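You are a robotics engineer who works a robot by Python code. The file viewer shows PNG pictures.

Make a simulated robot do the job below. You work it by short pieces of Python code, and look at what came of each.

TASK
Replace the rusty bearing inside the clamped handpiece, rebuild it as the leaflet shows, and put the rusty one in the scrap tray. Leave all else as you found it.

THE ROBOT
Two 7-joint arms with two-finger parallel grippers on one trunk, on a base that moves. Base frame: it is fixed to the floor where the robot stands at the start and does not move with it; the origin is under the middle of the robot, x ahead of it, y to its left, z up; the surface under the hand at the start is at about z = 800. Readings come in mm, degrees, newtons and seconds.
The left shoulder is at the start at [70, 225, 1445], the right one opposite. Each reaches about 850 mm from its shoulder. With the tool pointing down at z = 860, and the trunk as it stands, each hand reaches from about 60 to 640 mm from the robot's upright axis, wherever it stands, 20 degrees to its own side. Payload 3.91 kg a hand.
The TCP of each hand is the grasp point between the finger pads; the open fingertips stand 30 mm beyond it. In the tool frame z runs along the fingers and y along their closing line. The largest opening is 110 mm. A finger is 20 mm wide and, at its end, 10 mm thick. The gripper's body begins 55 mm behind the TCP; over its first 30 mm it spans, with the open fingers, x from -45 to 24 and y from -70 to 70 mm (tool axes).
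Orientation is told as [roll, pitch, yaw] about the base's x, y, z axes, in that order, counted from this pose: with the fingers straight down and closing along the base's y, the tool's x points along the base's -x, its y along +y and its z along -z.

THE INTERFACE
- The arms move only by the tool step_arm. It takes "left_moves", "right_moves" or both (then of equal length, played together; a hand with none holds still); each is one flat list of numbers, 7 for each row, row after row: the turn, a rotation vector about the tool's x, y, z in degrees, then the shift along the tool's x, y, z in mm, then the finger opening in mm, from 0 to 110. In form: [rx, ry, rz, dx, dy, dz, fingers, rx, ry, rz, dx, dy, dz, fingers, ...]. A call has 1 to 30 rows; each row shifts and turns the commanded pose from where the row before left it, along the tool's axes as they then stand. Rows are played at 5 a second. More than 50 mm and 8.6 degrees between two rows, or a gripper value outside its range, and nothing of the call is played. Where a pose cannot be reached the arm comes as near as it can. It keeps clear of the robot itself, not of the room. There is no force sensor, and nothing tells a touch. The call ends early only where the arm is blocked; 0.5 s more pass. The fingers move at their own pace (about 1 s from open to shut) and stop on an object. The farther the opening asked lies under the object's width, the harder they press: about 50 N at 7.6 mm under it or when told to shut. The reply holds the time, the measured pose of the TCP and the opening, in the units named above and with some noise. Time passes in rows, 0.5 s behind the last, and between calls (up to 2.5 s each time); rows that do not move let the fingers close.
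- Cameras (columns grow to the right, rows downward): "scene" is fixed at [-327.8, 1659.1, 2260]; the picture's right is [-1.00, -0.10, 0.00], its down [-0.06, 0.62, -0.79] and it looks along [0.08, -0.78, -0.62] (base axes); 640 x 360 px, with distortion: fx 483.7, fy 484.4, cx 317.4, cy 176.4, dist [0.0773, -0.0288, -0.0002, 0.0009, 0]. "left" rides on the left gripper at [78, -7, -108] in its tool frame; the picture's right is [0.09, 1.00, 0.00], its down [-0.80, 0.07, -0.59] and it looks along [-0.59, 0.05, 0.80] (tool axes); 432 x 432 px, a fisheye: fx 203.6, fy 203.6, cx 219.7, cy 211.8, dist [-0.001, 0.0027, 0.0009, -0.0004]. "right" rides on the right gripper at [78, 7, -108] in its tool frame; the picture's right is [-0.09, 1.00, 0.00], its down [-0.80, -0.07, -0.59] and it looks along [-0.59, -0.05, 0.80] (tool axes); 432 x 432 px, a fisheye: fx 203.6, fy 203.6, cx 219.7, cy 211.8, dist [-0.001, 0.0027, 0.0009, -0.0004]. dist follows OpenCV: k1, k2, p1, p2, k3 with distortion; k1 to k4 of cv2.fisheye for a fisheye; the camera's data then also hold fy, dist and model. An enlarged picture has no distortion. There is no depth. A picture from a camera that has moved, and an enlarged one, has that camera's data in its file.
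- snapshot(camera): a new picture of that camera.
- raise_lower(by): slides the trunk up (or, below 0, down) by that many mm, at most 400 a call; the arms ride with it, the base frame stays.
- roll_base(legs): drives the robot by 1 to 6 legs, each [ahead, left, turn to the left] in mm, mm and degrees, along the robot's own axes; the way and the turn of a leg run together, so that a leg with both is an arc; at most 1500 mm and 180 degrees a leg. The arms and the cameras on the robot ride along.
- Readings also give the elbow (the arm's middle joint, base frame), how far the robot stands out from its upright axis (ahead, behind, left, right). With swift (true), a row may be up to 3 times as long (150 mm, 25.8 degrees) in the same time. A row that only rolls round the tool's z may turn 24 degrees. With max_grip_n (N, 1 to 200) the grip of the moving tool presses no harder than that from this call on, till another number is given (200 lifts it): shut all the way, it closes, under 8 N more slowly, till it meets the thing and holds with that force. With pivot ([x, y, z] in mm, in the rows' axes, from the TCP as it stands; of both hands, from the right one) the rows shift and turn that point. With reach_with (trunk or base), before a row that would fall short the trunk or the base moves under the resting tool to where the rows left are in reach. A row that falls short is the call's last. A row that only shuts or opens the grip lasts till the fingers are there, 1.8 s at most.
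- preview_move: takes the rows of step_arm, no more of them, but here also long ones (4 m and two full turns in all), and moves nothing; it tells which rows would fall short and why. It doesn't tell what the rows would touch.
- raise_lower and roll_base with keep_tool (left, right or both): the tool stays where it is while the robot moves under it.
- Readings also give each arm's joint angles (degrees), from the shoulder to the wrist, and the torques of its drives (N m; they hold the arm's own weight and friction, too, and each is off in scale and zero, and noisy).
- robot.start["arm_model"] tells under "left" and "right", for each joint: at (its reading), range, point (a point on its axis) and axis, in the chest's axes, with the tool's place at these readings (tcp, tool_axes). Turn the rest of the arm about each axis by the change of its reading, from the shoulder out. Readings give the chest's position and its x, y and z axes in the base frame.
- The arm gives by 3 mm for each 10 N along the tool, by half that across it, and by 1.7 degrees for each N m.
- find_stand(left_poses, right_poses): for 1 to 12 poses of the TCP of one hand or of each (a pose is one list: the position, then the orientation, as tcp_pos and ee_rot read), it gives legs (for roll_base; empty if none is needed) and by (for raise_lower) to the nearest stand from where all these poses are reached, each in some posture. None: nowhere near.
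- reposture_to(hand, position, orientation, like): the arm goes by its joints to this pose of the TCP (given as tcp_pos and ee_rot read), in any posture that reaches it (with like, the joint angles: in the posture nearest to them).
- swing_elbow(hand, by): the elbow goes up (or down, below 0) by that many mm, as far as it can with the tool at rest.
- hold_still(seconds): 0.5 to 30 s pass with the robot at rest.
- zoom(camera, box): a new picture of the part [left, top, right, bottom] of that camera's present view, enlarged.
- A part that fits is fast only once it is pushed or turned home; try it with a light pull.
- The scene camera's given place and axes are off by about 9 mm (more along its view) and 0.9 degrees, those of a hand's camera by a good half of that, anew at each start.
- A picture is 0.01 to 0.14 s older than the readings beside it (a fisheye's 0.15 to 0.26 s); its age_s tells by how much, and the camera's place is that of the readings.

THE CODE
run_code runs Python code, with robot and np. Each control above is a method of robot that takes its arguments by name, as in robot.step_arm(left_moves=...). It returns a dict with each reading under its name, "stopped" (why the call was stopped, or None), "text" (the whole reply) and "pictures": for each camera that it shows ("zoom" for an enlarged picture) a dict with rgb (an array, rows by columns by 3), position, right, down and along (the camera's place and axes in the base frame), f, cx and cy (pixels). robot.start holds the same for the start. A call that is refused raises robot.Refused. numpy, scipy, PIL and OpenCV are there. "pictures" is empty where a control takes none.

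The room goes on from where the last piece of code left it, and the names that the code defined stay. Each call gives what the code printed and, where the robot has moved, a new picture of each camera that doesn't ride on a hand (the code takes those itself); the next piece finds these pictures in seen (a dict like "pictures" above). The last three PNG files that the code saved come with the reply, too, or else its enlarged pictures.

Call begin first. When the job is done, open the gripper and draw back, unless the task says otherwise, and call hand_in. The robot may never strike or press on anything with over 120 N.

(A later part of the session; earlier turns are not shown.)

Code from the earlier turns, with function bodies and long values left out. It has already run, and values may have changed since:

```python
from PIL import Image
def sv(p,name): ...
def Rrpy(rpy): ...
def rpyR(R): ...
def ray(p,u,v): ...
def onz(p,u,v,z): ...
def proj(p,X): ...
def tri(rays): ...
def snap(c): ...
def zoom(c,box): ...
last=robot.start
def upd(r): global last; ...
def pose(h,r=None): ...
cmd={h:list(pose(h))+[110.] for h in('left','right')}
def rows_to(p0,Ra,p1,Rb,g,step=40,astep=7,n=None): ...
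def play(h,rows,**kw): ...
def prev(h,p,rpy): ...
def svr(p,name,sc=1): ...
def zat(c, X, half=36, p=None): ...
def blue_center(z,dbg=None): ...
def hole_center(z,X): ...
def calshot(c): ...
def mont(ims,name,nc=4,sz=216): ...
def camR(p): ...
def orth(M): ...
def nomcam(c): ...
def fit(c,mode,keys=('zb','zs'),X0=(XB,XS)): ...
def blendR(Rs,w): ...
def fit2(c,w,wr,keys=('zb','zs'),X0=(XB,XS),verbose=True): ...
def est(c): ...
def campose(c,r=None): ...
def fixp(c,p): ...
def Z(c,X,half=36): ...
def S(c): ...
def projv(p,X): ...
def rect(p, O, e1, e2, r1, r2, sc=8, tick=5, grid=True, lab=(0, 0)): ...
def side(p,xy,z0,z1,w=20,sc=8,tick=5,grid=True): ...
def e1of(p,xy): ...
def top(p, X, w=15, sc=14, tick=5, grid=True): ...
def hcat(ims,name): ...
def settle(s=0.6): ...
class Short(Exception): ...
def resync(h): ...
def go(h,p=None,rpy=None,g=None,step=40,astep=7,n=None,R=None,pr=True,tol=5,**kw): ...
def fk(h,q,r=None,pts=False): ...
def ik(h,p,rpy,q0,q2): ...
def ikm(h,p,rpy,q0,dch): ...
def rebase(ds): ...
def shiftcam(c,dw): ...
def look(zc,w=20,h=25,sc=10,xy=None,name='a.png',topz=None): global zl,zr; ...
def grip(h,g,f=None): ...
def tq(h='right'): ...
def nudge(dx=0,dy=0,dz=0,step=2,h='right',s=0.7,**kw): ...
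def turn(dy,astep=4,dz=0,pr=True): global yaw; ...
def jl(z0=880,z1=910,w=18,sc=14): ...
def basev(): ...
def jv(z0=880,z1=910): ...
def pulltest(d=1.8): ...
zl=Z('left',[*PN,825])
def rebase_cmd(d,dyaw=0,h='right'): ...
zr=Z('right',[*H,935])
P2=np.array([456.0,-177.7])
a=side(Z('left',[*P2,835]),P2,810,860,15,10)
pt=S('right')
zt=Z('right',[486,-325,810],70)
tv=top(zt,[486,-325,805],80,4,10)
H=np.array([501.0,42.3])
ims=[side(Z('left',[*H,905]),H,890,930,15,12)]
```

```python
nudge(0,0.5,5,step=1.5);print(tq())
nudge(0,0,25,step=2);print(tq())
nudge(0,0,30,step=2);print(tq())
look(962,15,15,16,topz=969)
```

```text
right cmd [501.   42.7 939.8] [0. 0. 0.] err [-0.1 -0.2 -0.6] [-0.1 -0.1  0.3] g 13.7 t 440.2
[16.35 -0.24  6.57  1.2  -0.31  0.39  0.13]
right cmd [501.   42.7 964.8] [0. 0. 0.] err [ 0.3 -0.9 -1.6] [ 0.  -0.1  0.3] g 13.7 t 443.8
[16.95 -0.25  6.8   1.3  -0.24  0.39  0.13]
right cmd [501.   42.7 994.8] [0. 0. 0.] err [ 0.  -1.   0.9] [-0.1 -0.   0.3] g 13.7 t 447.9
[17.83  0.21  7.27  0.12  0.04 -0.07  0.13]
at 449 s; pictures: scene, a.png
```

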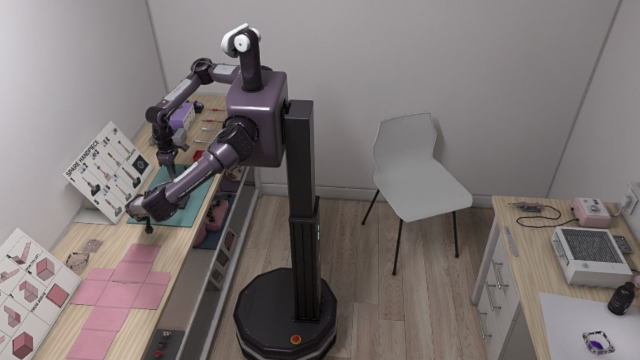

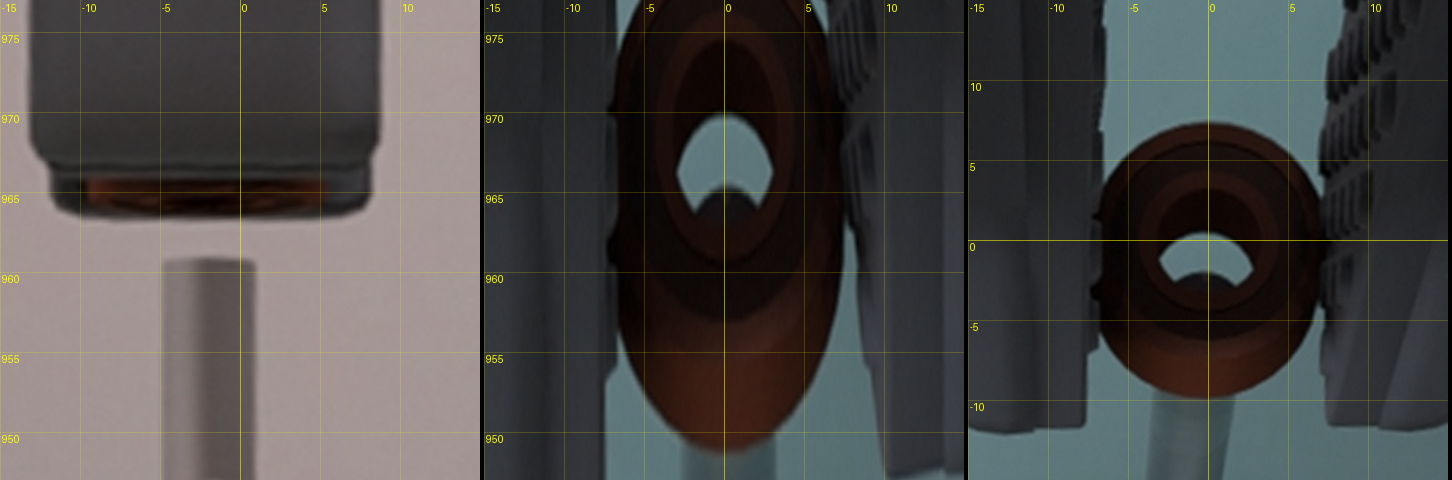

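```python
nudge(0,0,15,step=8)
PT=np.array([492.,-321])
go('right',[*PT,1005],step=25)
go('right',[*PT,870],step=25);settle()
a=S('right')['rgb']
go('right',[*PT,843],step=6);settle();tq0=tq();print(tq0)
for i in range(10):
    nudge(0,0,-1,pr=False,s=0.5);print(cmd['right'][0][2],tq()-tq0,pose('right')[0])
    if tq()[0]<tq0[0]-0.9: break
hcat([a,S('right')['rgb'],Z('right',[*PT,810])['rgb']],'a.png')
```

```text
right cmd [ 501.    42.7 1009.8] [0. 0. 0.] err [-0.7 -1.4 -0.4] [-0.1 -0.   0.3] g 13.7 t 449.4
right cmd [ 492. -321. 1005.] [0. 0. 0.] err [ 0.6 -0.4 -2.3] [-0.1 -0.   0.3] g 13.7 t 454.2
right cmd [ 492. -321.  870.] [0. 0. 0.] err [ 0.   1.  -0.8] [-0.1 -0.   0.3] g 13.7 t 455.9
right cmd [ 492. -321.  843.] [0. 0. 0.] err [-0.4  0.5 -1. ] [0.  0.  0.3] g 13.7 t 457.9
[15.54  4.7   4.5  -2.06  0.   -0.11  0.13]
842.0 [-0.38  0.22 -0.25 -0.06 -0.01  0.04 -0.01] [ 493.1 -320.4  841.7]
841.0 [-0.52  0.31  0.43 -0.34  0.01  0.05  0.01] [ 493.2 -321.5  840.4]
840.0 [-0.35  0.49 -0.35 -0.21  0.03  0.04  0.04] [ 494.  -320.   840.1]
839.0 [-0.33 -0.19 -0.17  0.21  0.01  0.01 -0.03] [ 493.9 -320.2  840.1]
838.0 [-0.77  0.47  0.09 -0.32 -0.02  0.04  0.  ] [ 492.9 -320.6  837.5]
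837.0 [-0.46 -0.13  0.1  -0.21  0.05  0.05 -0.03] [ 493.2 -321.1  836.2]
836.0 [-0.24  0.48 -0.16 -0.22  0.03  0.02 -0.01] [ 493.2 -321.6  834.5]
835.0 [-0.51  0.25 -0.14  0.1   0.04  0.01 -0.07] [ 493.3 -321.7  834.2]
834.0 [-1.53 -0.6  -0.77  0.04 -0.01  0.14 -0.02] [ 493.3 -321.5  834.3]
at 467 s; pictures: scene, a.png
```

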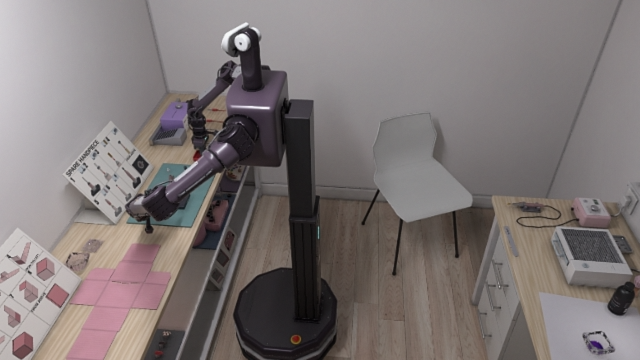

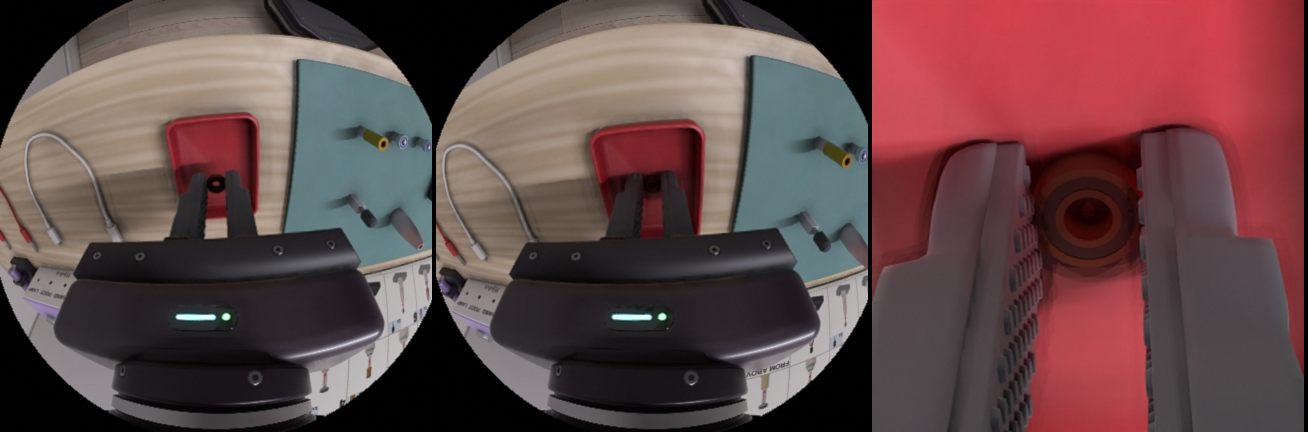

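```python
nudge(0,0,1.3)
grip('right',28)
nudge(0,0,60,step=10)
a=Z('right',[*PT,808],45)['rgb']
go('right',[*PT,930])
PB=np.array([456.0,-77.5])
go('right',[*PB,930],step=25)
go('left',[463,195,885],step=20)
go('right',[*PB,868],step=15);nudge(0,0,-8)
Image.fromarray(a).save('b.png')
look(828,20,15,12,xy=PB,topz=826.6)
```

```text
right cmd [ 492.  -321.   835.3] [0. 0. 0.] err [ 1.3 -0.5 -1. ] [-0.1 -0.   0.3] g 13.7 t 467.2
grip 28.2 err [ 1.5 -0.5 -1.3] [15.32, 4.98, 4.02, -2.1, -0.02, -0.07, 0.1]
right cmd [ 492.  -321.   895.3] [0. 0. 0.] err [ 0.6 -0.9 -0.6] [0.1 0.  0.2] g 28.2 t 471.1
right cmd [ 492. -321.  930.] [0. 0. 0.] err [1.5 0.5 0.5] [0.1 0.1 0.2] g 28.2 t 472.5
right cmd [456.  -77.5 930. ] [0. 0. 0.] err [ 0.8  1.3 -1.1] [0.  0.  0.2] g 28.2 t 475.5
left cmd [463. 195. 885.] [ -0. -58. -90.] err [0.3 3.  0.6] [ 0.1  -0.05 -0.12] g 109.8 t 476.8
right cmd [456.  -77.5 868. ] [0. 0. 0.] err [ 0.9  0.3 -0.2] [0.1 0.1 0.4] g 28.2 t 478.1
right cmd [456.  -77.5 860. ] [0. 0. 0.] err [-1.1  0.9 -0.8] [0.1 0.  0.3] g 28.2 t 479.3
at 480 s; pictures: scene, b.png, a.png
```

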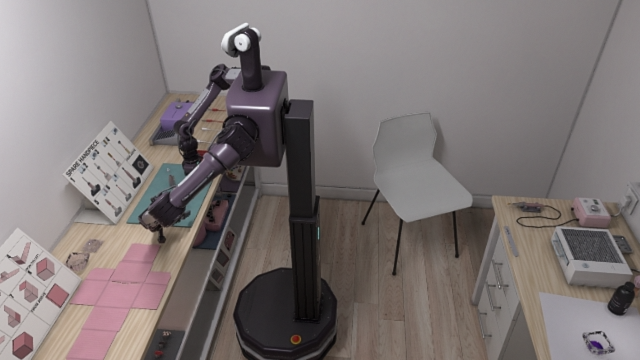

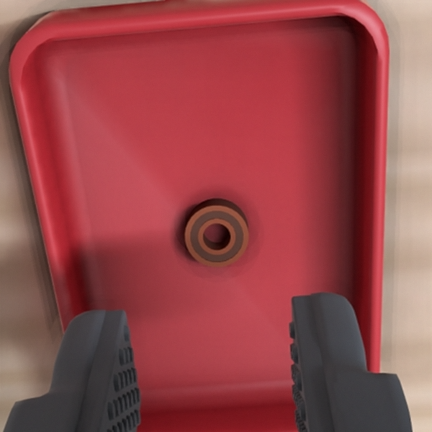

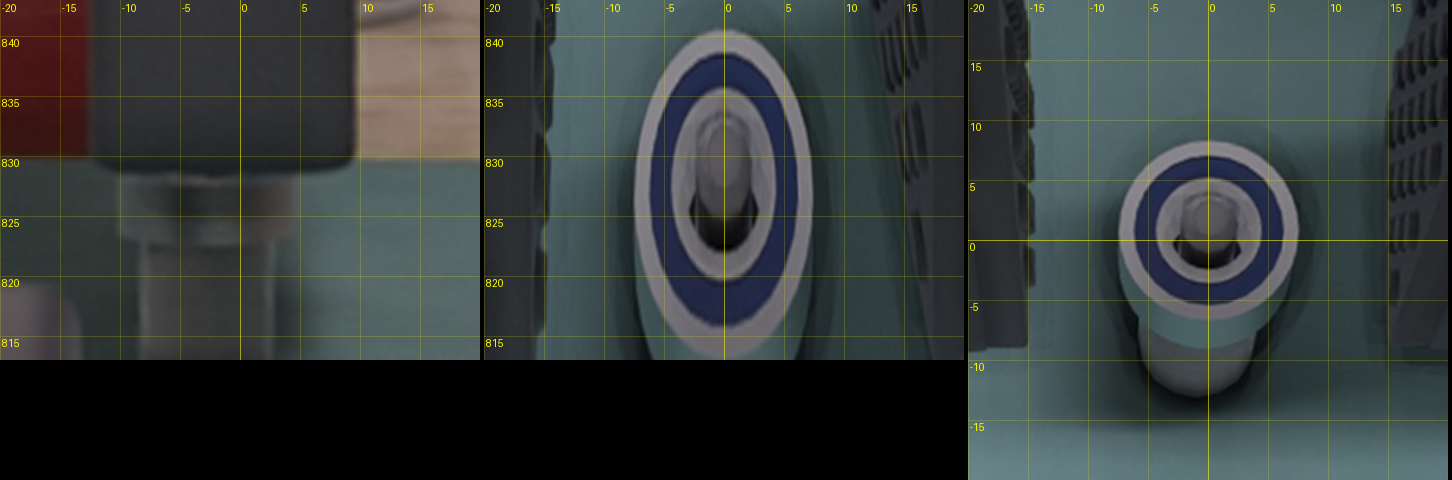

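```python
nudge(1.3,-0.25,-6.4,step=1.5)
look(828,20,15,12,xy=PB,topz=826.6)
```

```text
right cmd [457.3  -77.75 853.6 ] [0. 0. 0.] err [ 0.5   1.25 -0.7 ] [0.1 0.1 0.3] g 28.2 t 481.3
at 482 s; pictures: scene, a.png
```

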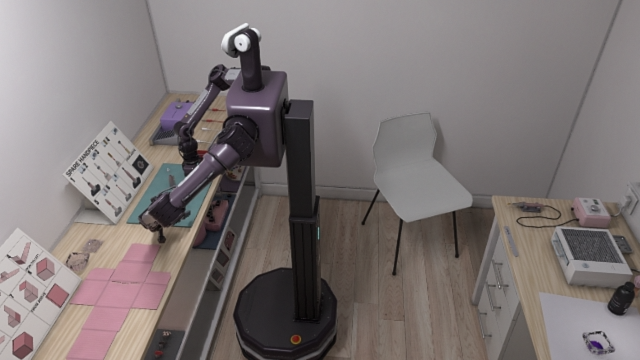

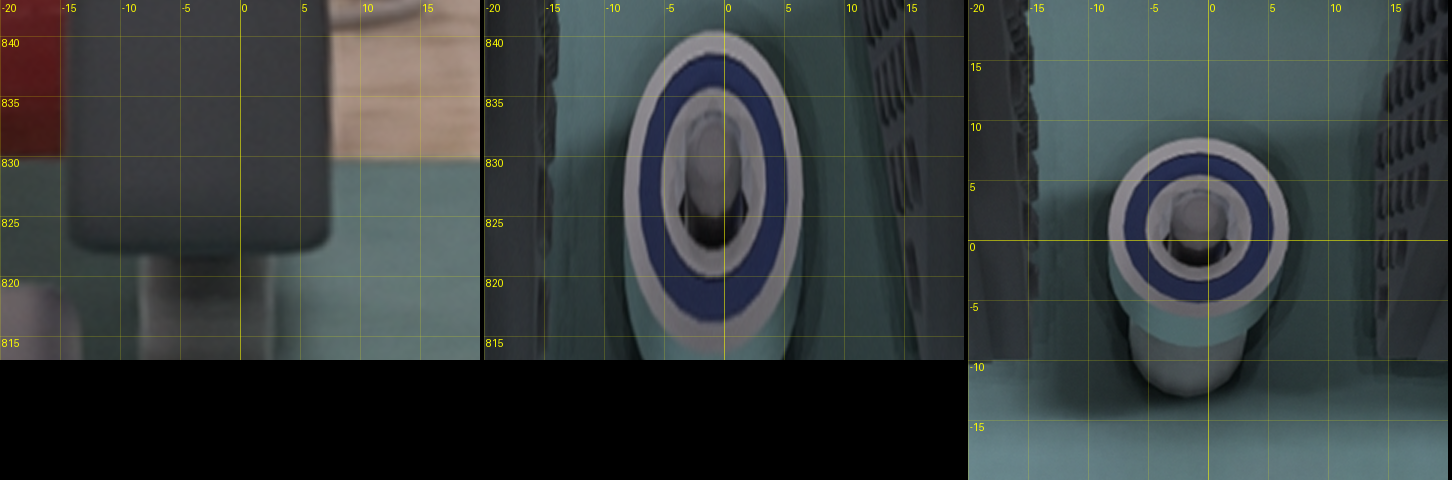

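```python
nudge(-0.5,0.5,0)
grip('right',0,25);print(tq())
nudge(0,0,12,step=2);print(tq())
look(835,20,15,12,xy=PB,topz=838.6,name='b.png')
go('right',[*cmd['right'][0][:2],1010],step=25)
go('left',[508,172,972],step=20)
H=np.array([501.0,42.3])
go('right',[*H,1010],step=25)
go('right',[*H,996],step=4);settle()
look(962,12,12,20,topz=970)
```

```text
right cmd [456.8  -77.25 853.6 ] [0. 0. 0.] err [ 1.4  -0.65 -1.2 ] [0.1 0.  0.3] g 28.2 t 482.4
grip 14.0 err [ 0.1  -0.35 -0.3 ] [15.14, 1.92, 6.03, 0.7, 0.05, -0.09, 0.08]
[15.14  1.92  6.03  0.7   0.05 -0.09  0.08]
right cmd [456.8  -77.25 865.6 ] [0. 0. 0.] err [-0.5   0.45  0.1 ] [ 0.1 -0.2  0.2] g 14.0 t 486.8
[15.13  1.69  6.36  1.04  0.06 -0.12  0.09]
right cmd [ 456.8   -77.25 1010.  ] [0. 0. 0.] err [ 0.5  -0.65  1.  ] [ 0.1 -0.2  0.2] g 14.0 t 489.2
left cmd [508. 172. 972.] [ -0. -58. -90.] err [ 0.8  1.1 -0.3] [ 0.3 -0.  -0.1] g 109.8 t 490.8
right cmd [ 501.    42.3 1010. ] [0. 0. 0.] err [0.2 1.1 0. ] [ 0.1 -0.1  0.2] g 14.0 t 492.5
right cmd [501.   42.3 996. ] [0. 0. 0.] err [ 1.2  0.4 -1. ] [ 0.1 -0.2  0.2] g 14.0 t 493.6
at 494 s; pictures: scene, b.png, a.png
```

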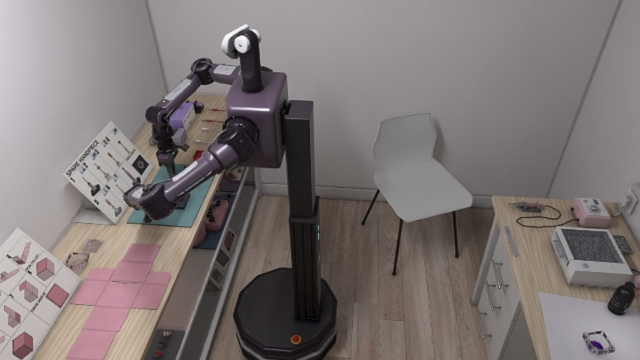

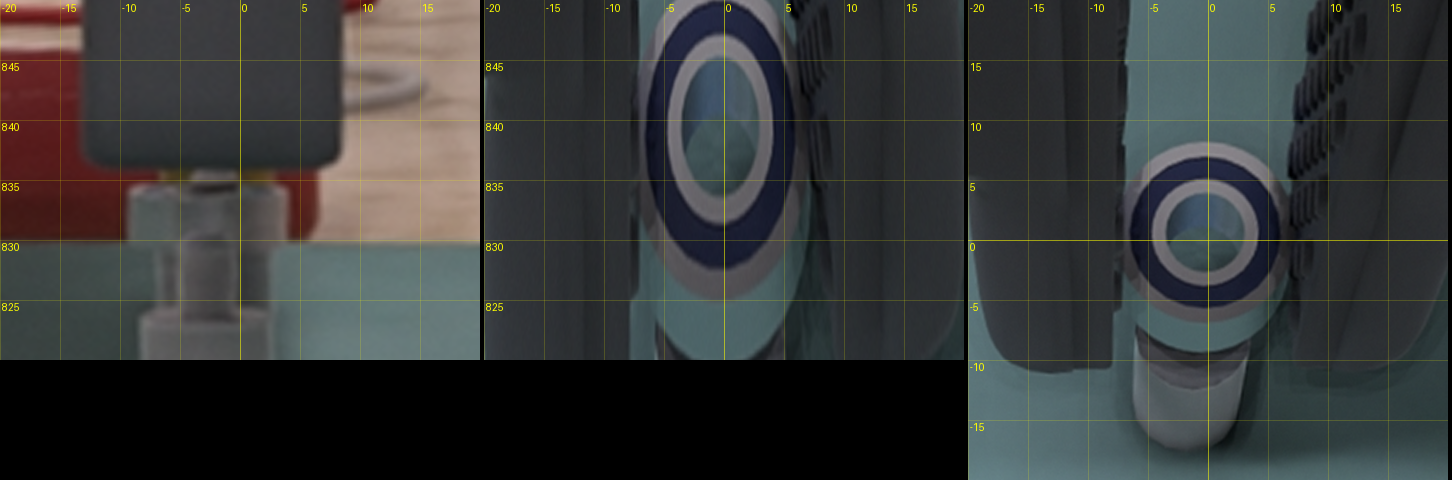

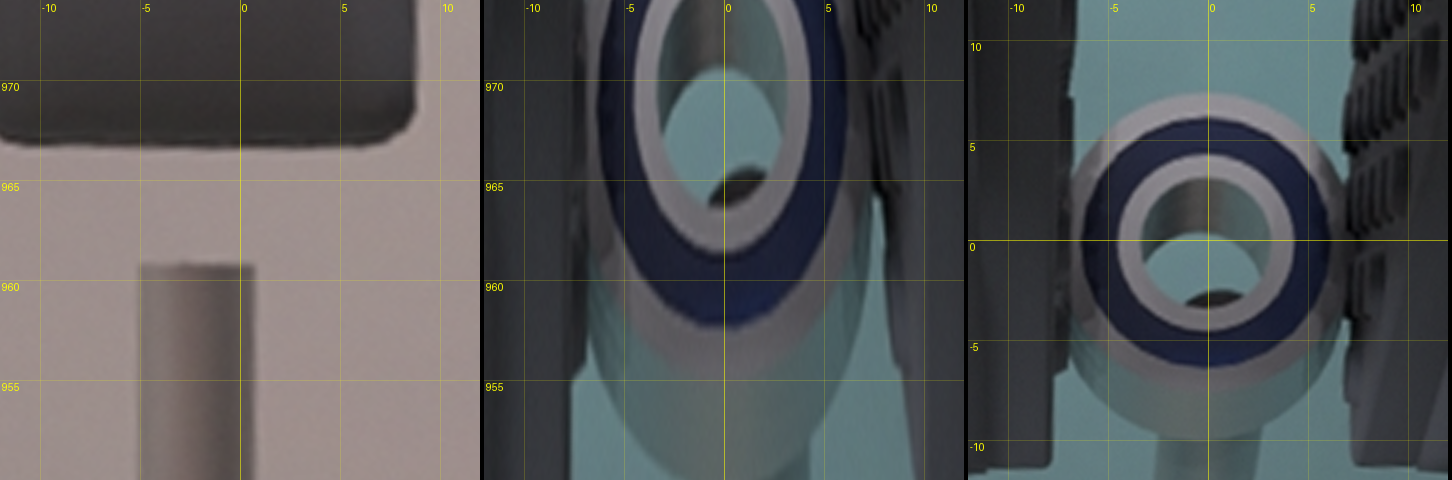

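```python
go('left',[508,172,938],[0,-66,-90],step=15);settle()
from scipy.ndimage import gaussian_filter1d
def edges(p,xy,z0,z1,w=16,thr=4,sc=20):
    raw,a,b=side(p,xy,z0,z1,w,sc,grid=False)
    pr=raw.astype(float).mean(0);g=np.linalg.norm(gaussian_filter1d(pr,2.5,axis=0,order=1),axis=1)*sc
    out=[]
    for i in range(2,len(g)-2):
        if g[i]>g[i-1] and g[i]>=g[i+1] and g[i]>thr*5:
            d=0.5*(g[i-1]-g[i+1])/(g[i-1]-2*g[i]+g[i+1]);out.append((round(float(a[i]+d/sc),2),int(g[i])))
    return out
look(962,14,12,20,topz=971)
print('finger',edges(zl,H,971,974),'\nshaft',edges(zl,H,954,959))
print('R shaft',edges(zr,H,935,945,10))
```

```text
left cmd [508. 172. 938.] [  0. -66. -90.] err [0.8 0.7 0.6] [-0.   -0.08 -0.02] g 109.8 t 495.9
finger [(-13.19, 299), (9.02, 362)] 
shaft [(-4.92, 130), (-4.28, 21), (-2.68, 68), (0.92, 209)]
R shaft [(-7.83, 29), (-1.59, 105), (2.53, 23), (4.25, 150)]
at 497 s; pictures: scene, a.png
```

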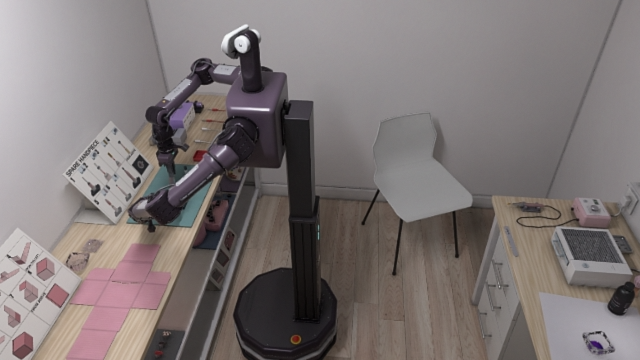

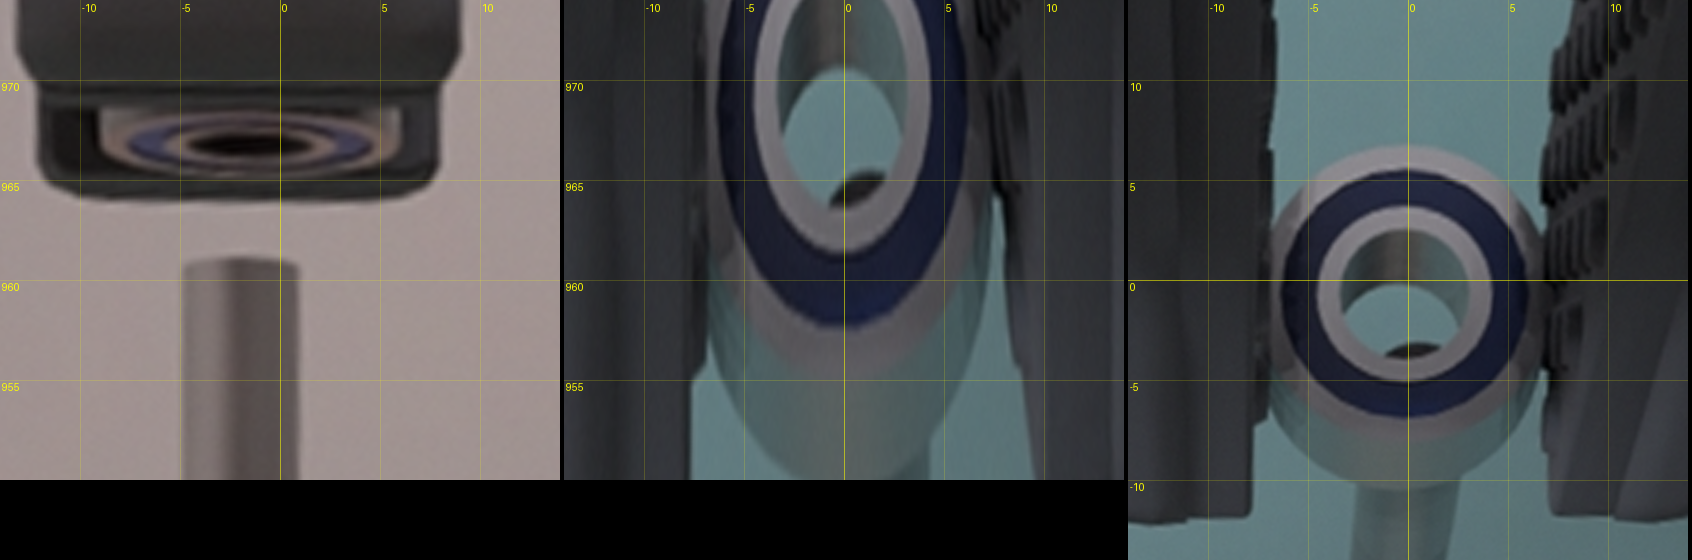

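```python
def mid(e,lo=None,hi=None):
    e=[a for a in e if a[1]>60 and (lo is None or a[0]>lo) and (hi is None or a[0]<hi)]
    return (e[0][0]+e[-1][0])/2,e[-1][0]-e[0][0]
def meas(zb):
    look(962,14,12,20,topz=zb+5)
    f=mid(edges(zl,H,zb+5,zb+7));s=mid(edges(zl,H,952,957,8))
    eb=edges(zr,H,zb+2.5,zb+3.5,9);es=edges(zr,H,934,940,7)
    print('L finger',f,'shaft',s,' finger-shaft',round(f[0]-s[0],2));print('R brg',eb,'\nR shaft',es,mid(es))
nudge(0.45,-1.4,-4.5,step=1);print(tq())
meas(962.2)
```

```text
right cmd [501.45  40.9  991.5 ] [0. 0. 0.] err [0.75 1.2  0.1 ] [ 0.1 -0.1  0.2] g 14.0 t 497.7
[17.73  0.21  7.1  -0.33  0.02 -0.03  0.11]
L finger (-2.2750000000000004, 22.09) shaft (-1.92, 5.84)  finger-shaft -0.36
R brg [(-6.28, 82), (-5.56, 211), (-5.04, 268), (-4.61, 31), (-4.02, 28), (-3.22, 409), (-2.05, 286), (-1.55, 20), (-0.9, 180), (3.25, 161), (3.83, 46), (4.42, 164), (5.58, 365), (6.95, 41), (7.43, 111), (8.04, 44), (8.68, 49)] 
R shaft [(-1.89, 120), (2.3, 26), (3.98, 164)] (1.045, 5.87)
at 498 s; pictures: scene, a.png
```

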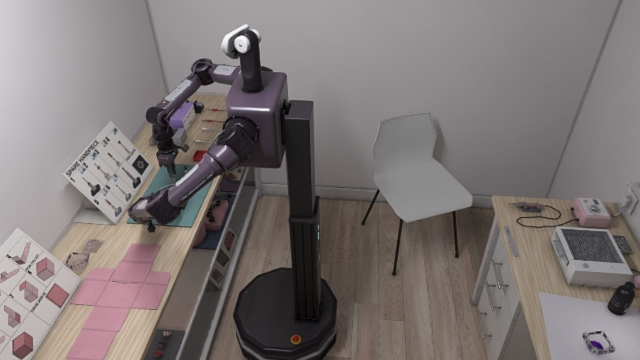

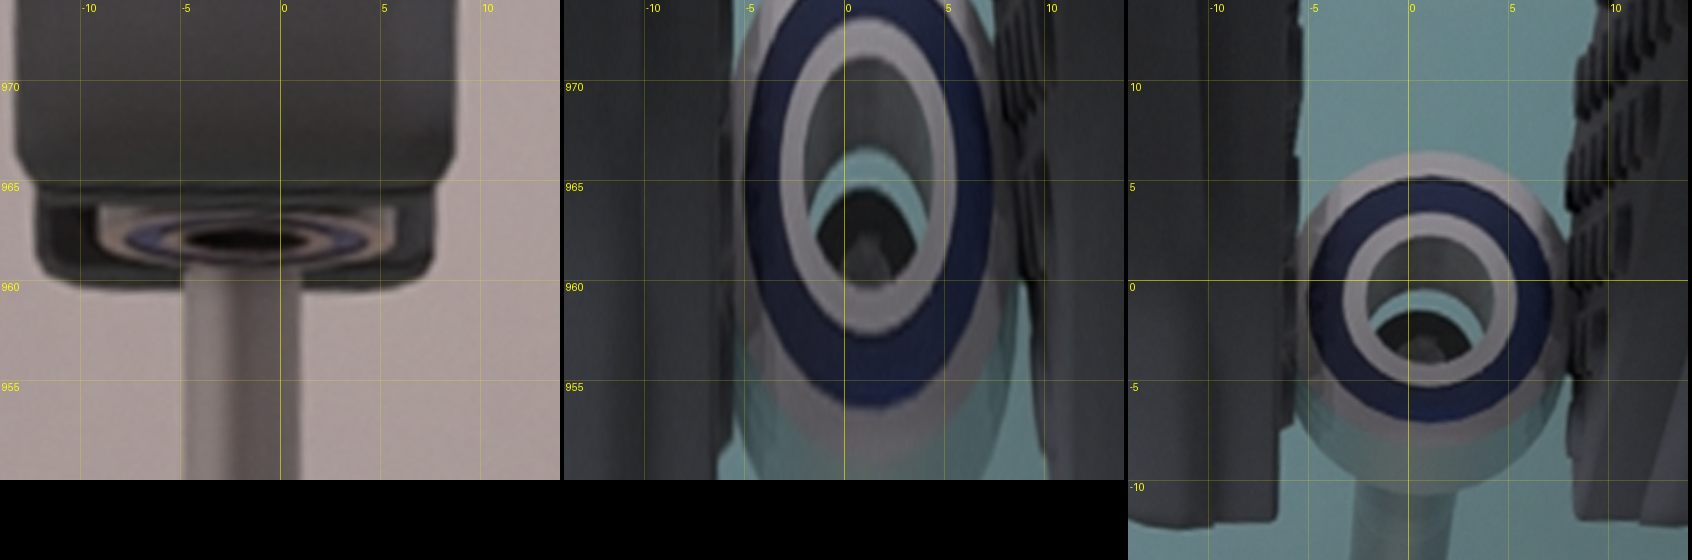

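```python
nudge(0.2,0.12,-0.6,step=1);print(tq())
meas(961.5)
nudge(0,0,-2.0,step=0.5);print(tq())
Image.open('a.png').save('b.png')
meas(959.5)
```

```text
right cmd [501.65  41.02 990.9 ] [0. 0. 0.] err [-0.05  0.08 -0.4 ] [ 0.1 -0.2  0.2] g 14.0 t 498.8
[17.68  0.66  7.57  0.31  0.04 -0.05  0.1 ]
L finger (-2.5749999999999993, 22.07) shaft (-1.8949999999999998, 5.83)  finger-shaft -0.68
R brg [(-6.18, 74), (-5.49, 220), (-4.98, 262), (-4.53, 31), (-3.96, 27), (-3.13, 381), (-1.96, 262), (-0.96, 200), (0.22, 73), (0.54, 85), (1.79, 68), (2.3, 76), (3.43, 205), (4.03, 58), (4.5, 203), (5.68, 370), (7.12, 31), (7.49, 127), (8.29, 39), (8.78, 52)] 
R shaft [(-1.59, 105), (2.32, 27), (4.26, 172)] (1.335, 5.85)
right cmd [501.65  41.02 988.9 ] [0. 0. 0.] err [ 0.45  0.58 -0.5 ] [ 0.1 -0.1  0.2] g 14.0 t 500.7
[17.79  0.22  7.51 -0.29  0.14 -0.17  0.08]
L finger (-2.8, 22.14) shaft (-1.9100000000000001, 5.82)  finger-shaft -0.89
R brg [(-6.32, 68), (-5.65, 205), (-5.15, 232), (-4.17, 32), (-3.3, 366), (-2.84, 20), (-2.09, 329), (-1.55, 94), (-1.13, 77), (0.02, 76), (2.14, 90), (4.3, 286), (5.49, 345), (7.31, 96), (7.71, 20), (8.27, 40), (8.6, 54), (8.86, 37)] 
R shaft [(-6.5, 80), (-1.68, 98), (2.31, 24), (4.21, 159)] (-1.145, 10.71)
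at 501 s; pictures: scene, b.png, a.png
```

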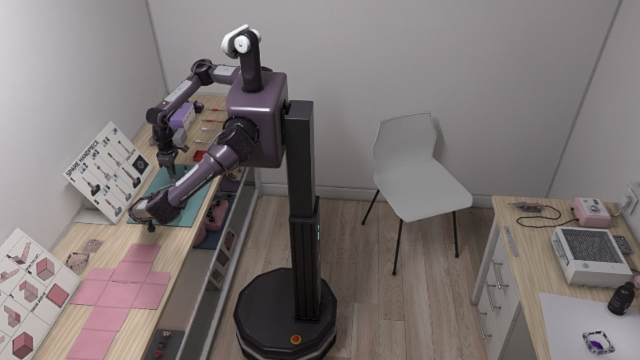

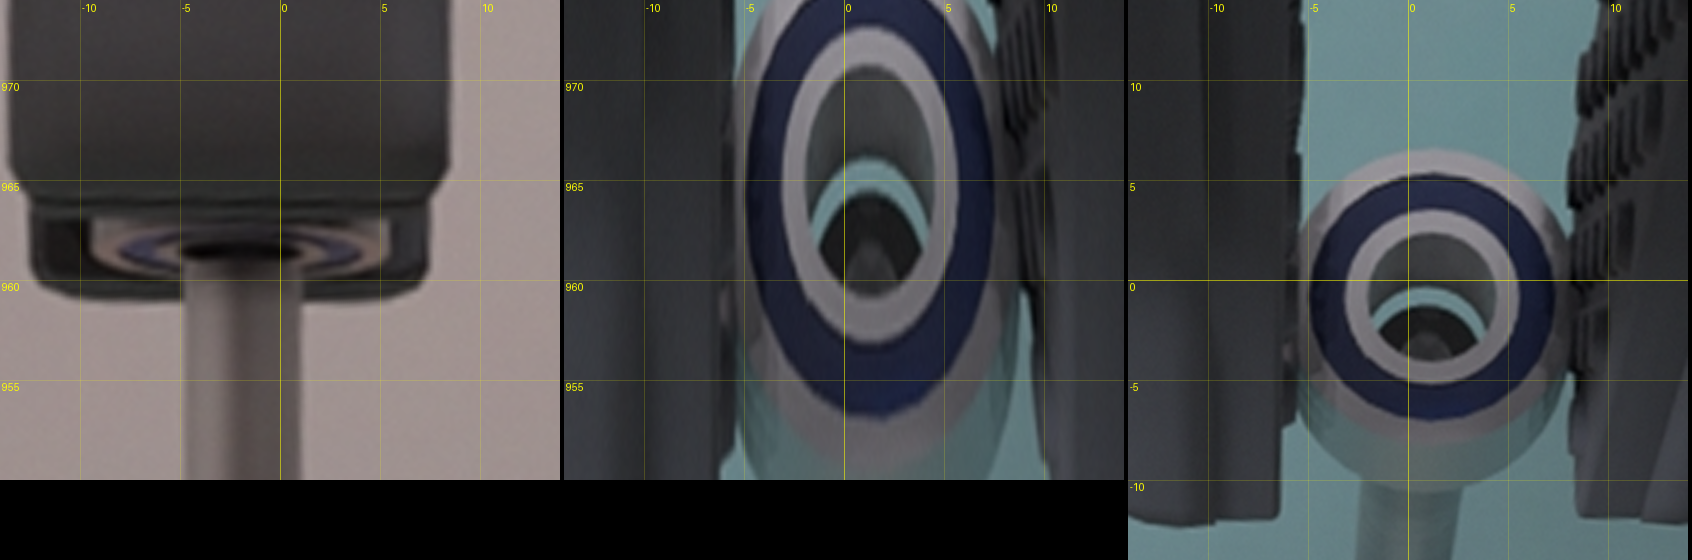

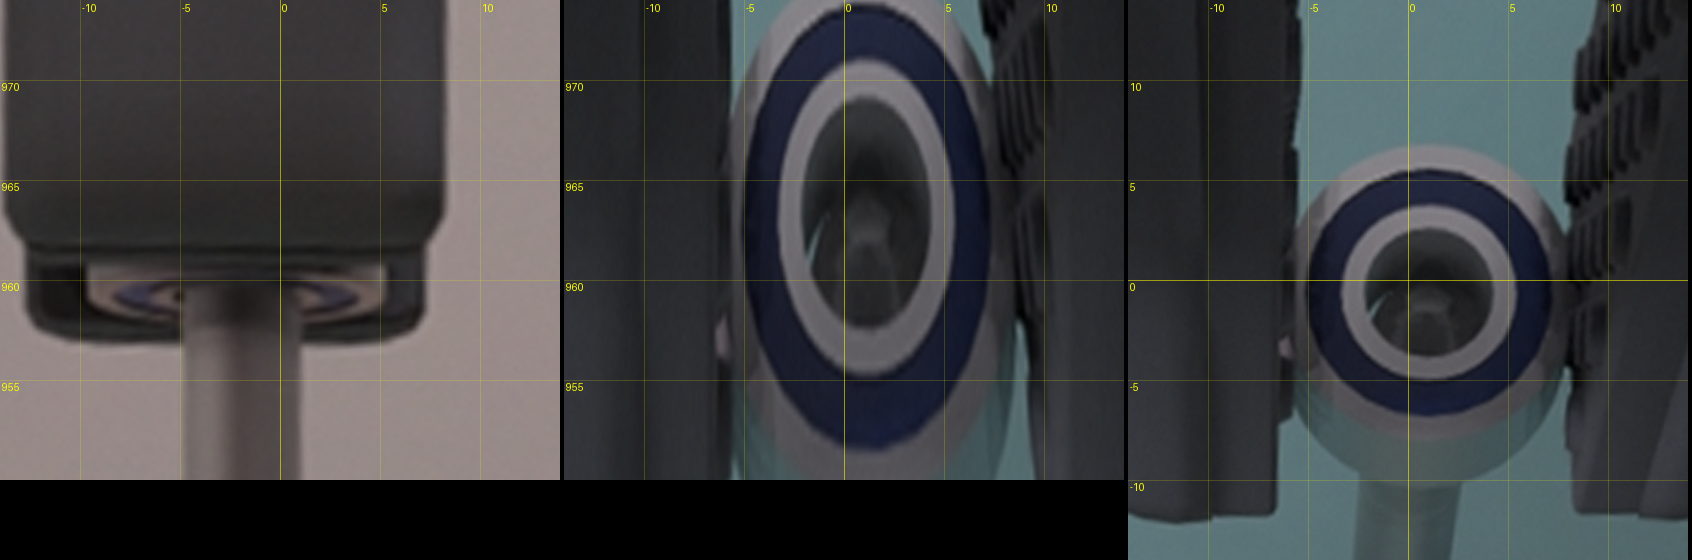

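```python
def wrench_xy():
    # side force on the tool from wrist torques (j5,j6), at the fingertips
    q=last['right_joint angles'];t,R,Pp=fk('right',q,pts=True)
    tip=t+R@[0,0,30];J=[]
    for j in(4,5):
        q2=list(q);q2[j]+=0.1;t2,R2=fk('right',q2);J.append(((t2+R2@[0,0,30])-tip)[:2]/np.radians(0.1)/1000)
    return np.linalg.solve(np.array(J),tq()[4:6]-np.array([0.03,-0.07]))  # force the arm exerts
def slide(dz,stp=8,stop=1.3):
    n=int(np.ceil(abs(dz)/stp));t0=tq()[0]
    for i in range(n):
        F=wrench_xy();c=np.clip(-F*0.08,-0.3,0.3)
        nudge(c[0],c[1],dz/n,step=2,pr=False,s=0.5)
        print(cmd['right'][0],pose('right')[0]-cmd['right'][0],tq(),'F',wrench_xy())
        if dz<0 and tq()[0]<t0-stop-1.0: print('resists');break
print(wrench_xy())
slide(-54)
look(908,16,14,16,topz=910)
```

```text
[0.58 0.12]
[501.6   41.01 981.19] [ 1.    1.49 -0.89] [18.    0.21  7.22  0.04  0.14 -0.26  0.1 ] F [ 0.94 -0.07]
[501.53  41.02 973.47] [ 1.47 -0.12 -1.17] [18.12  0.39  7.63  0.07  0.17 -0.23  0.13] F [0.87 0.07]
[501.46  41.01 965.76] [ 1.84  0.89 -0.16] [18.19  0.98  6.97 -0.07 -0.02 -0.37  0.13] F [ 1.11 -0.81]
[501.37  41.08 958.04] [-0.27  0.22  0.56] [18.01  0.37  7.11  0.32  0.14 -0.17  0.14] F [0.58 0.1 ]
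[501.32  41.07 950.33] [0.48 0.93 1.27] [17.98  0.16  7.55  0.17  0.32 -0.13  0.13] F [0.73 0.72]
[501.27  41.01 942.61] [ 1.13  1.29 -0.31] [18.56 -0.05  7.1   0.48  0.18 -0.16  0.12] F [0.61 0.23]
[501.22  40.99 934.9 ] [ 0.38  0.71 -0.7 ] [18.12  0.45  7.02  0.39  0.15 -0.13  0.13] F [0.44 0.21]
at 513 s; pictures: scene, a.png
```

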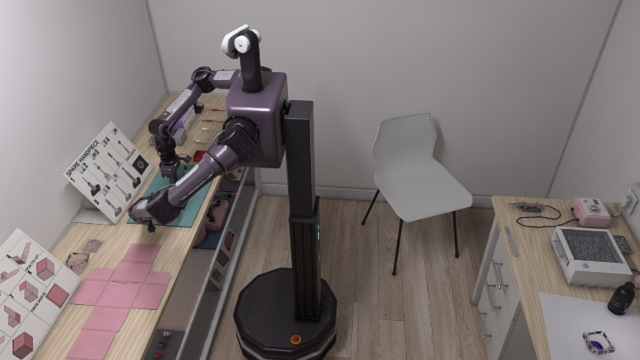

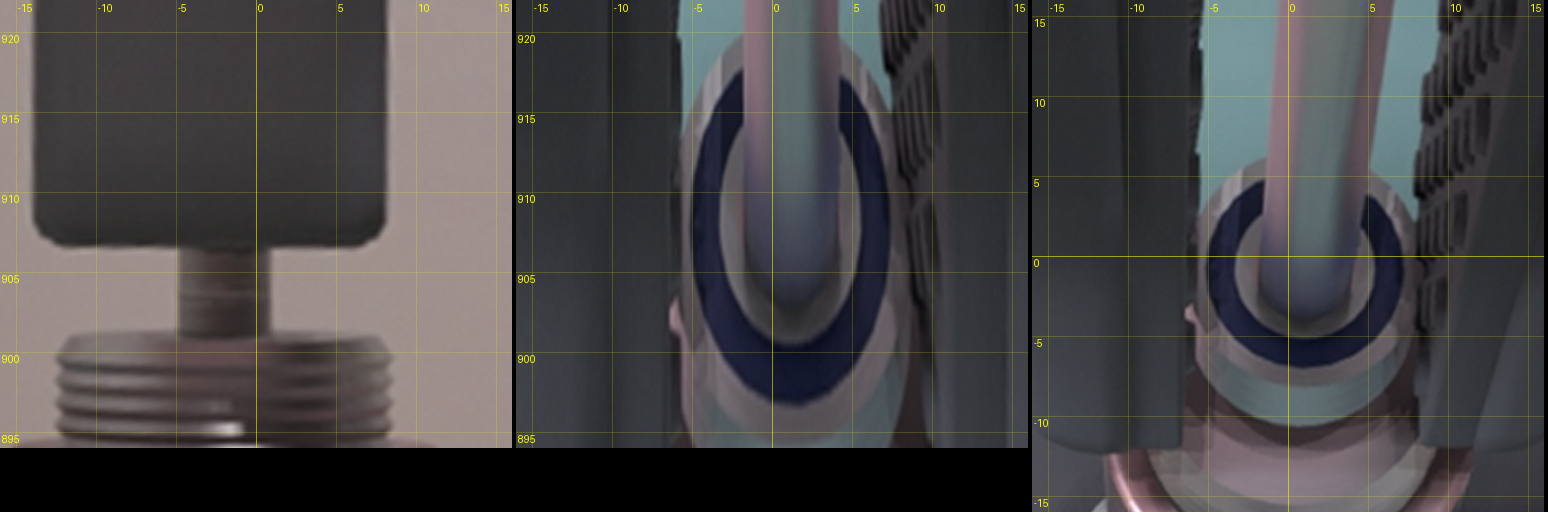

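```python
def seat(maxd,st=0.7,thr=1.3):
    t0=np.mean([settle(0.5) and tq()[0] for i in range(2)])
    for i in range(int(maxd/st)):
        nudge(0,0,-st,pr=False,s=0.5);print(cmd['right'][0][2].round(1),(tq()[0]-t0).round(2),pose('right')[0])
        if tq()[0]<t0-thr: return True
    return False
nudge(0,0,-4.3,step=1)
print(seat(4))
a=side(Z('left',[*H,905]),H,890,920,16,14)
nudge(0,0,0.8)
grip('right',28)
nudge(0,0,15,step=4)
b=side(Z('left',[*H,905]),H,890,920,16,14)
hcat([a,b,top(Z('right',[*H,906]),[*H,906],15,14)],'a.png')
```

```text
right cmd [501.22  40.99 930.6 ] [0. 0. 0.] err [-0.12  1.11  1.3 ] [ 0.2 -0.3  0.2] g 14.0 t 515.2
929.9 0.9 [501.4  40.8 930.2]
929.2 -0.2 [501.3  40.8 929.7]
928.5 -0.16 [501.9  41.4 931. ]
927.8 -1.35 [501.9  41.4 930.9]
True
right cmd [501.22  40.99 928.6 ] [0. 0. 0.] err [0.68 0.41 2.3 ] [ 0.2 -0.3  0.2] g 14.0 t 520.9
grip 28.1 err [-0.32  0.01  0.8 ] [18.1, 0.35, 7.17, 0.57, 0.05, -0.1, 0.13]
right cmd [501.22  40.99 943.6 ] [0. 0. 0.] err [0.28 0.11 2.2 ] [0.1 0.3 0.3] g 28.1 t 524.5
at 525 s; pictures: scene, a.png
```

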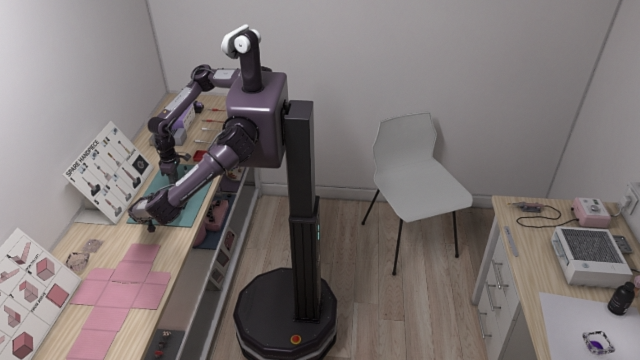

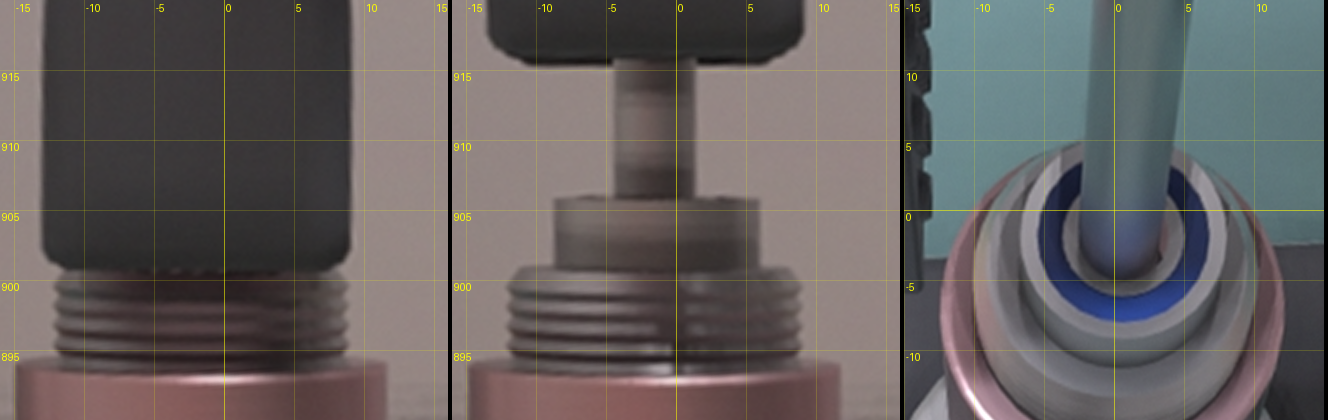

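```python
nudge(0,0,62,step=12)
rebase_cmd([0.4,0.4,1.2])
go('right',[*P2,1007],step=25)
go('right',[456.4,-177.6,890],step=25)
go('right',[456.4,-177.6,861],step=6);settle()
look(835,20,18,12,xy=P2,topz=845.5)
```

```text
right cmd [ 501.22   40.99 1005.6 ] [0. 0. 0.] err [ 0.18 -0.29  2.5 ] [0.1 0.3 0.3] g 28.1 t 526.9
right cmd [ 456.  -177.7 1007. ] [0. 0. 0.] err [ 1.2 -0.7  0.4] [ 0.1 -0.2  0.2] g 28.1 t 530.4
right cmd [ 456.4 -177.6  890. ] [0. 0. 0.] err [ 0.4 -1.  -2.5] [ 0.1 -0.1  0.2] g 28.1 t 531.9
right cmd [ 456.4 -177.6  861. ] [0. 0. 0.] err [ 0.   1.2 -1.3] [ 0.1 -0.1  0.2] g 28.1 t 533.2
at 534 s; pictures: scene, a.png
```

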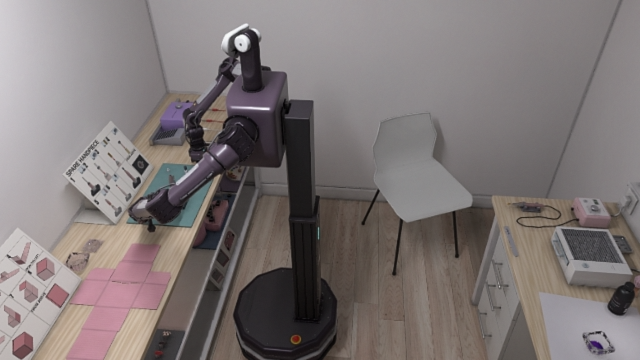

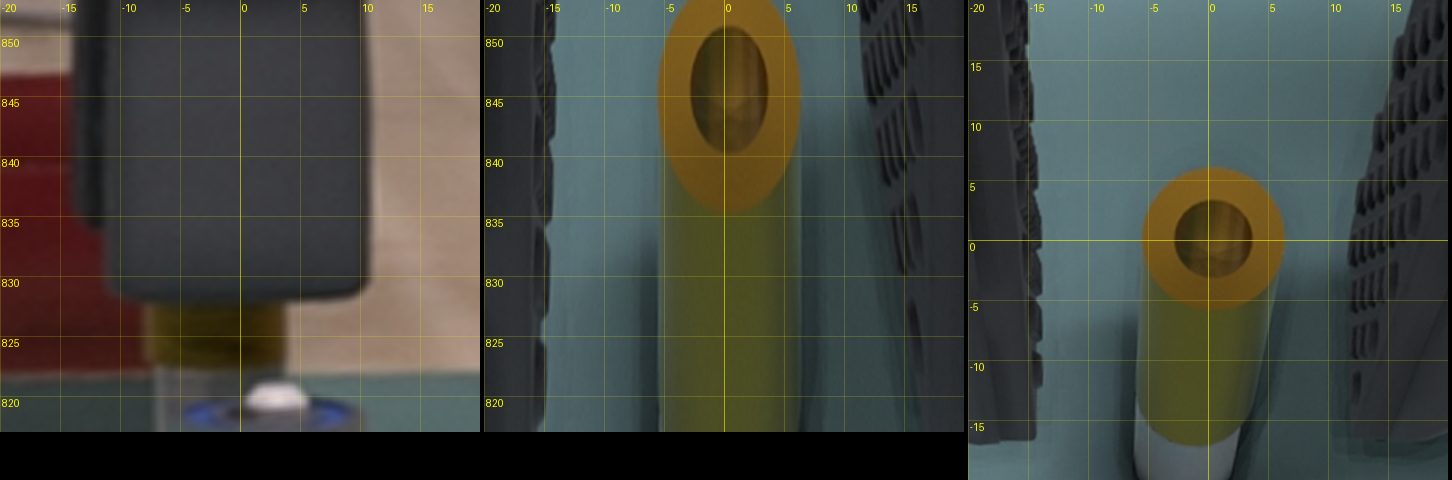

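```python
nudge(0.2,-0.8,0)
grip('right',0,25);print(tq())
nudge(0,0,14,step=2);print(tq())
go('right',[*cmd['right'][0][:2],1020],step=25)
H=np.array([502.0,41.4])
go('right',[*H,1020],step=25)
go('right',[*H,1004],step=4);settle()
def meas2(zb):
    look(964,14,14,18,topz=zb+24)
    f=mid(edges(zl,H,zb+2,zb+5,9));s=mid(edges(zl,H,952,957,8))
    eb=edges(zr,H,zb+2,zb+10,9);es=edges(zr,H,930,936,6)
    print('L part',f,'shaft',s,' part-shaft',round(f[0]-s[0],2));print('R part',eb,'\nR shaft',es,mid(es))
meas2(966)
```

```text
right cmd [ 456.6 -178.4  861. ] [0. 0. 0.] err [ 0.8  0.6 -0.7] [ 0.1 -0.2  0.2] g 28.1 t 534.5
grip 11.1 err [-0.1  1.4  0.3] [14.4, 3.12, 5.8, 0.24, 0.01, -0.09, 0.13]
[14.4   3.12  5.8   0.24  0.01 -0.09  0.13]
right cmd [ 456.6 -178.4  875. ] [0. 0. 0.] err [-0.6  0.1 -0.8] [-0.1  0.1  0.1] g 11.1 t 539.3
[14.35  2.54  6.05  0.61  0.06 -0.09  0.1 ]
right cmd [ 456.6 -178.4 1020. ] [0. 0. 0.] err [ 1.   0.5 -0.2] [-0.1 -0.   0.1] g 11.1 t 541.7
right cmd [ 502.    41.4 1020. ] [0. 0. 0.] err [-0.5 -0.1 -1.3] [ 0.1 -0.3  0.2] g 11.1 t 544.0
right cmd [ 502.    41.4 1004. ] [0. 0. 0.] err [ 0.5  0.6 -1.4] [ 0.  -0.2  0.2] g 11.1 t 545.9
L part (-1.105, 11.649999999999999) shaft (-1.03, 5.859999999999999)  part-shaft -0.07
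R part [(-6.33, 31), (-5.78, 60), (-5.08, 20), (-3.6, 36), (-3.02, 42), (-2.15, 24), (3.1, 21), (4.13, 21), (4.76, 31), (5.49, 52), (6.02, 24), (6.52, 109), (7.18, 43), (7.64, 47), (8.59, 30)] 
R shaft [(-3.42, 115), (-1.35, 21), (0.65, 27), (2.51, 186)] (-0.45500000000000007, 5.93)
at 547 s; pictures: scene, a.png
```

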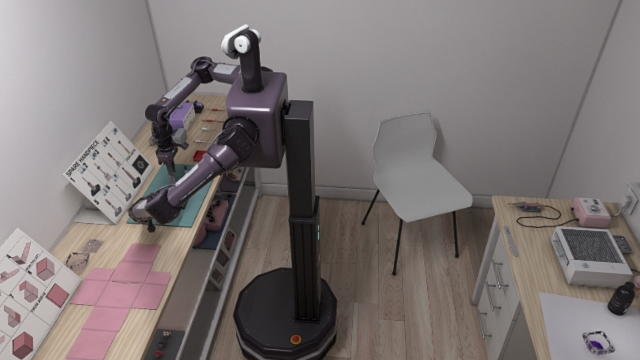

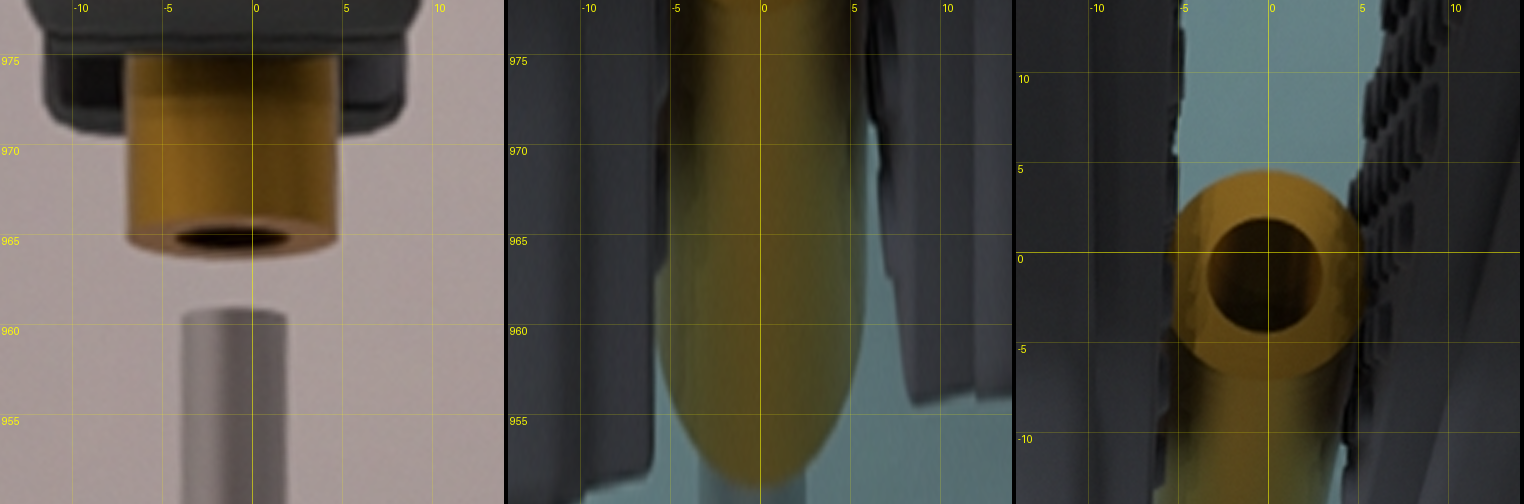

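```python
nudge(0,0.45,-3.3,step=1);print(tq())
def meas2(zb):
    look(960,14,16,18)
    f=mid(edges(zl,H,zb+2,zb+5,9));s=mid(edges(zl,H,948,953,8))
    eb=edges(zr,H,zb-5,zb-3,8,thr=6);es=edges(zr,H,925,932,6)
    print('L part',f,'shaft',s,' part-shaft',round(f[0]-s[0],2));print('R part',eb,'\nR shaft',es,mid(es))
meas2(961.5)
```

```text
right cmd [ 502.     41.85 1000.7 ] [0. 0. 0.] err [-2.1   0.55 -1.  ] [ 0.  -0.2  0.2] g 11.1 t 547.5
[18.23  0.65  7.47 -0.15  0.05 -0.08  0.09]
L part (-0.015000000000000124, 11.73) shaft (-1.0350000000000001, 5.85)  part-shaft 1.02
R part [(-6.79, 65), (-6.33, 129), (5.56, 167), (6.62, 90), (7.07, 124), (7.52, 32)] 
R shaft [(-3.28, 123), (-1.22, 25), (0.75, 30), (1.73, 20), (2.61, 200)] (-0.33499999999999996, 5.89)
at 548 s; pictures: scene, a.png
```

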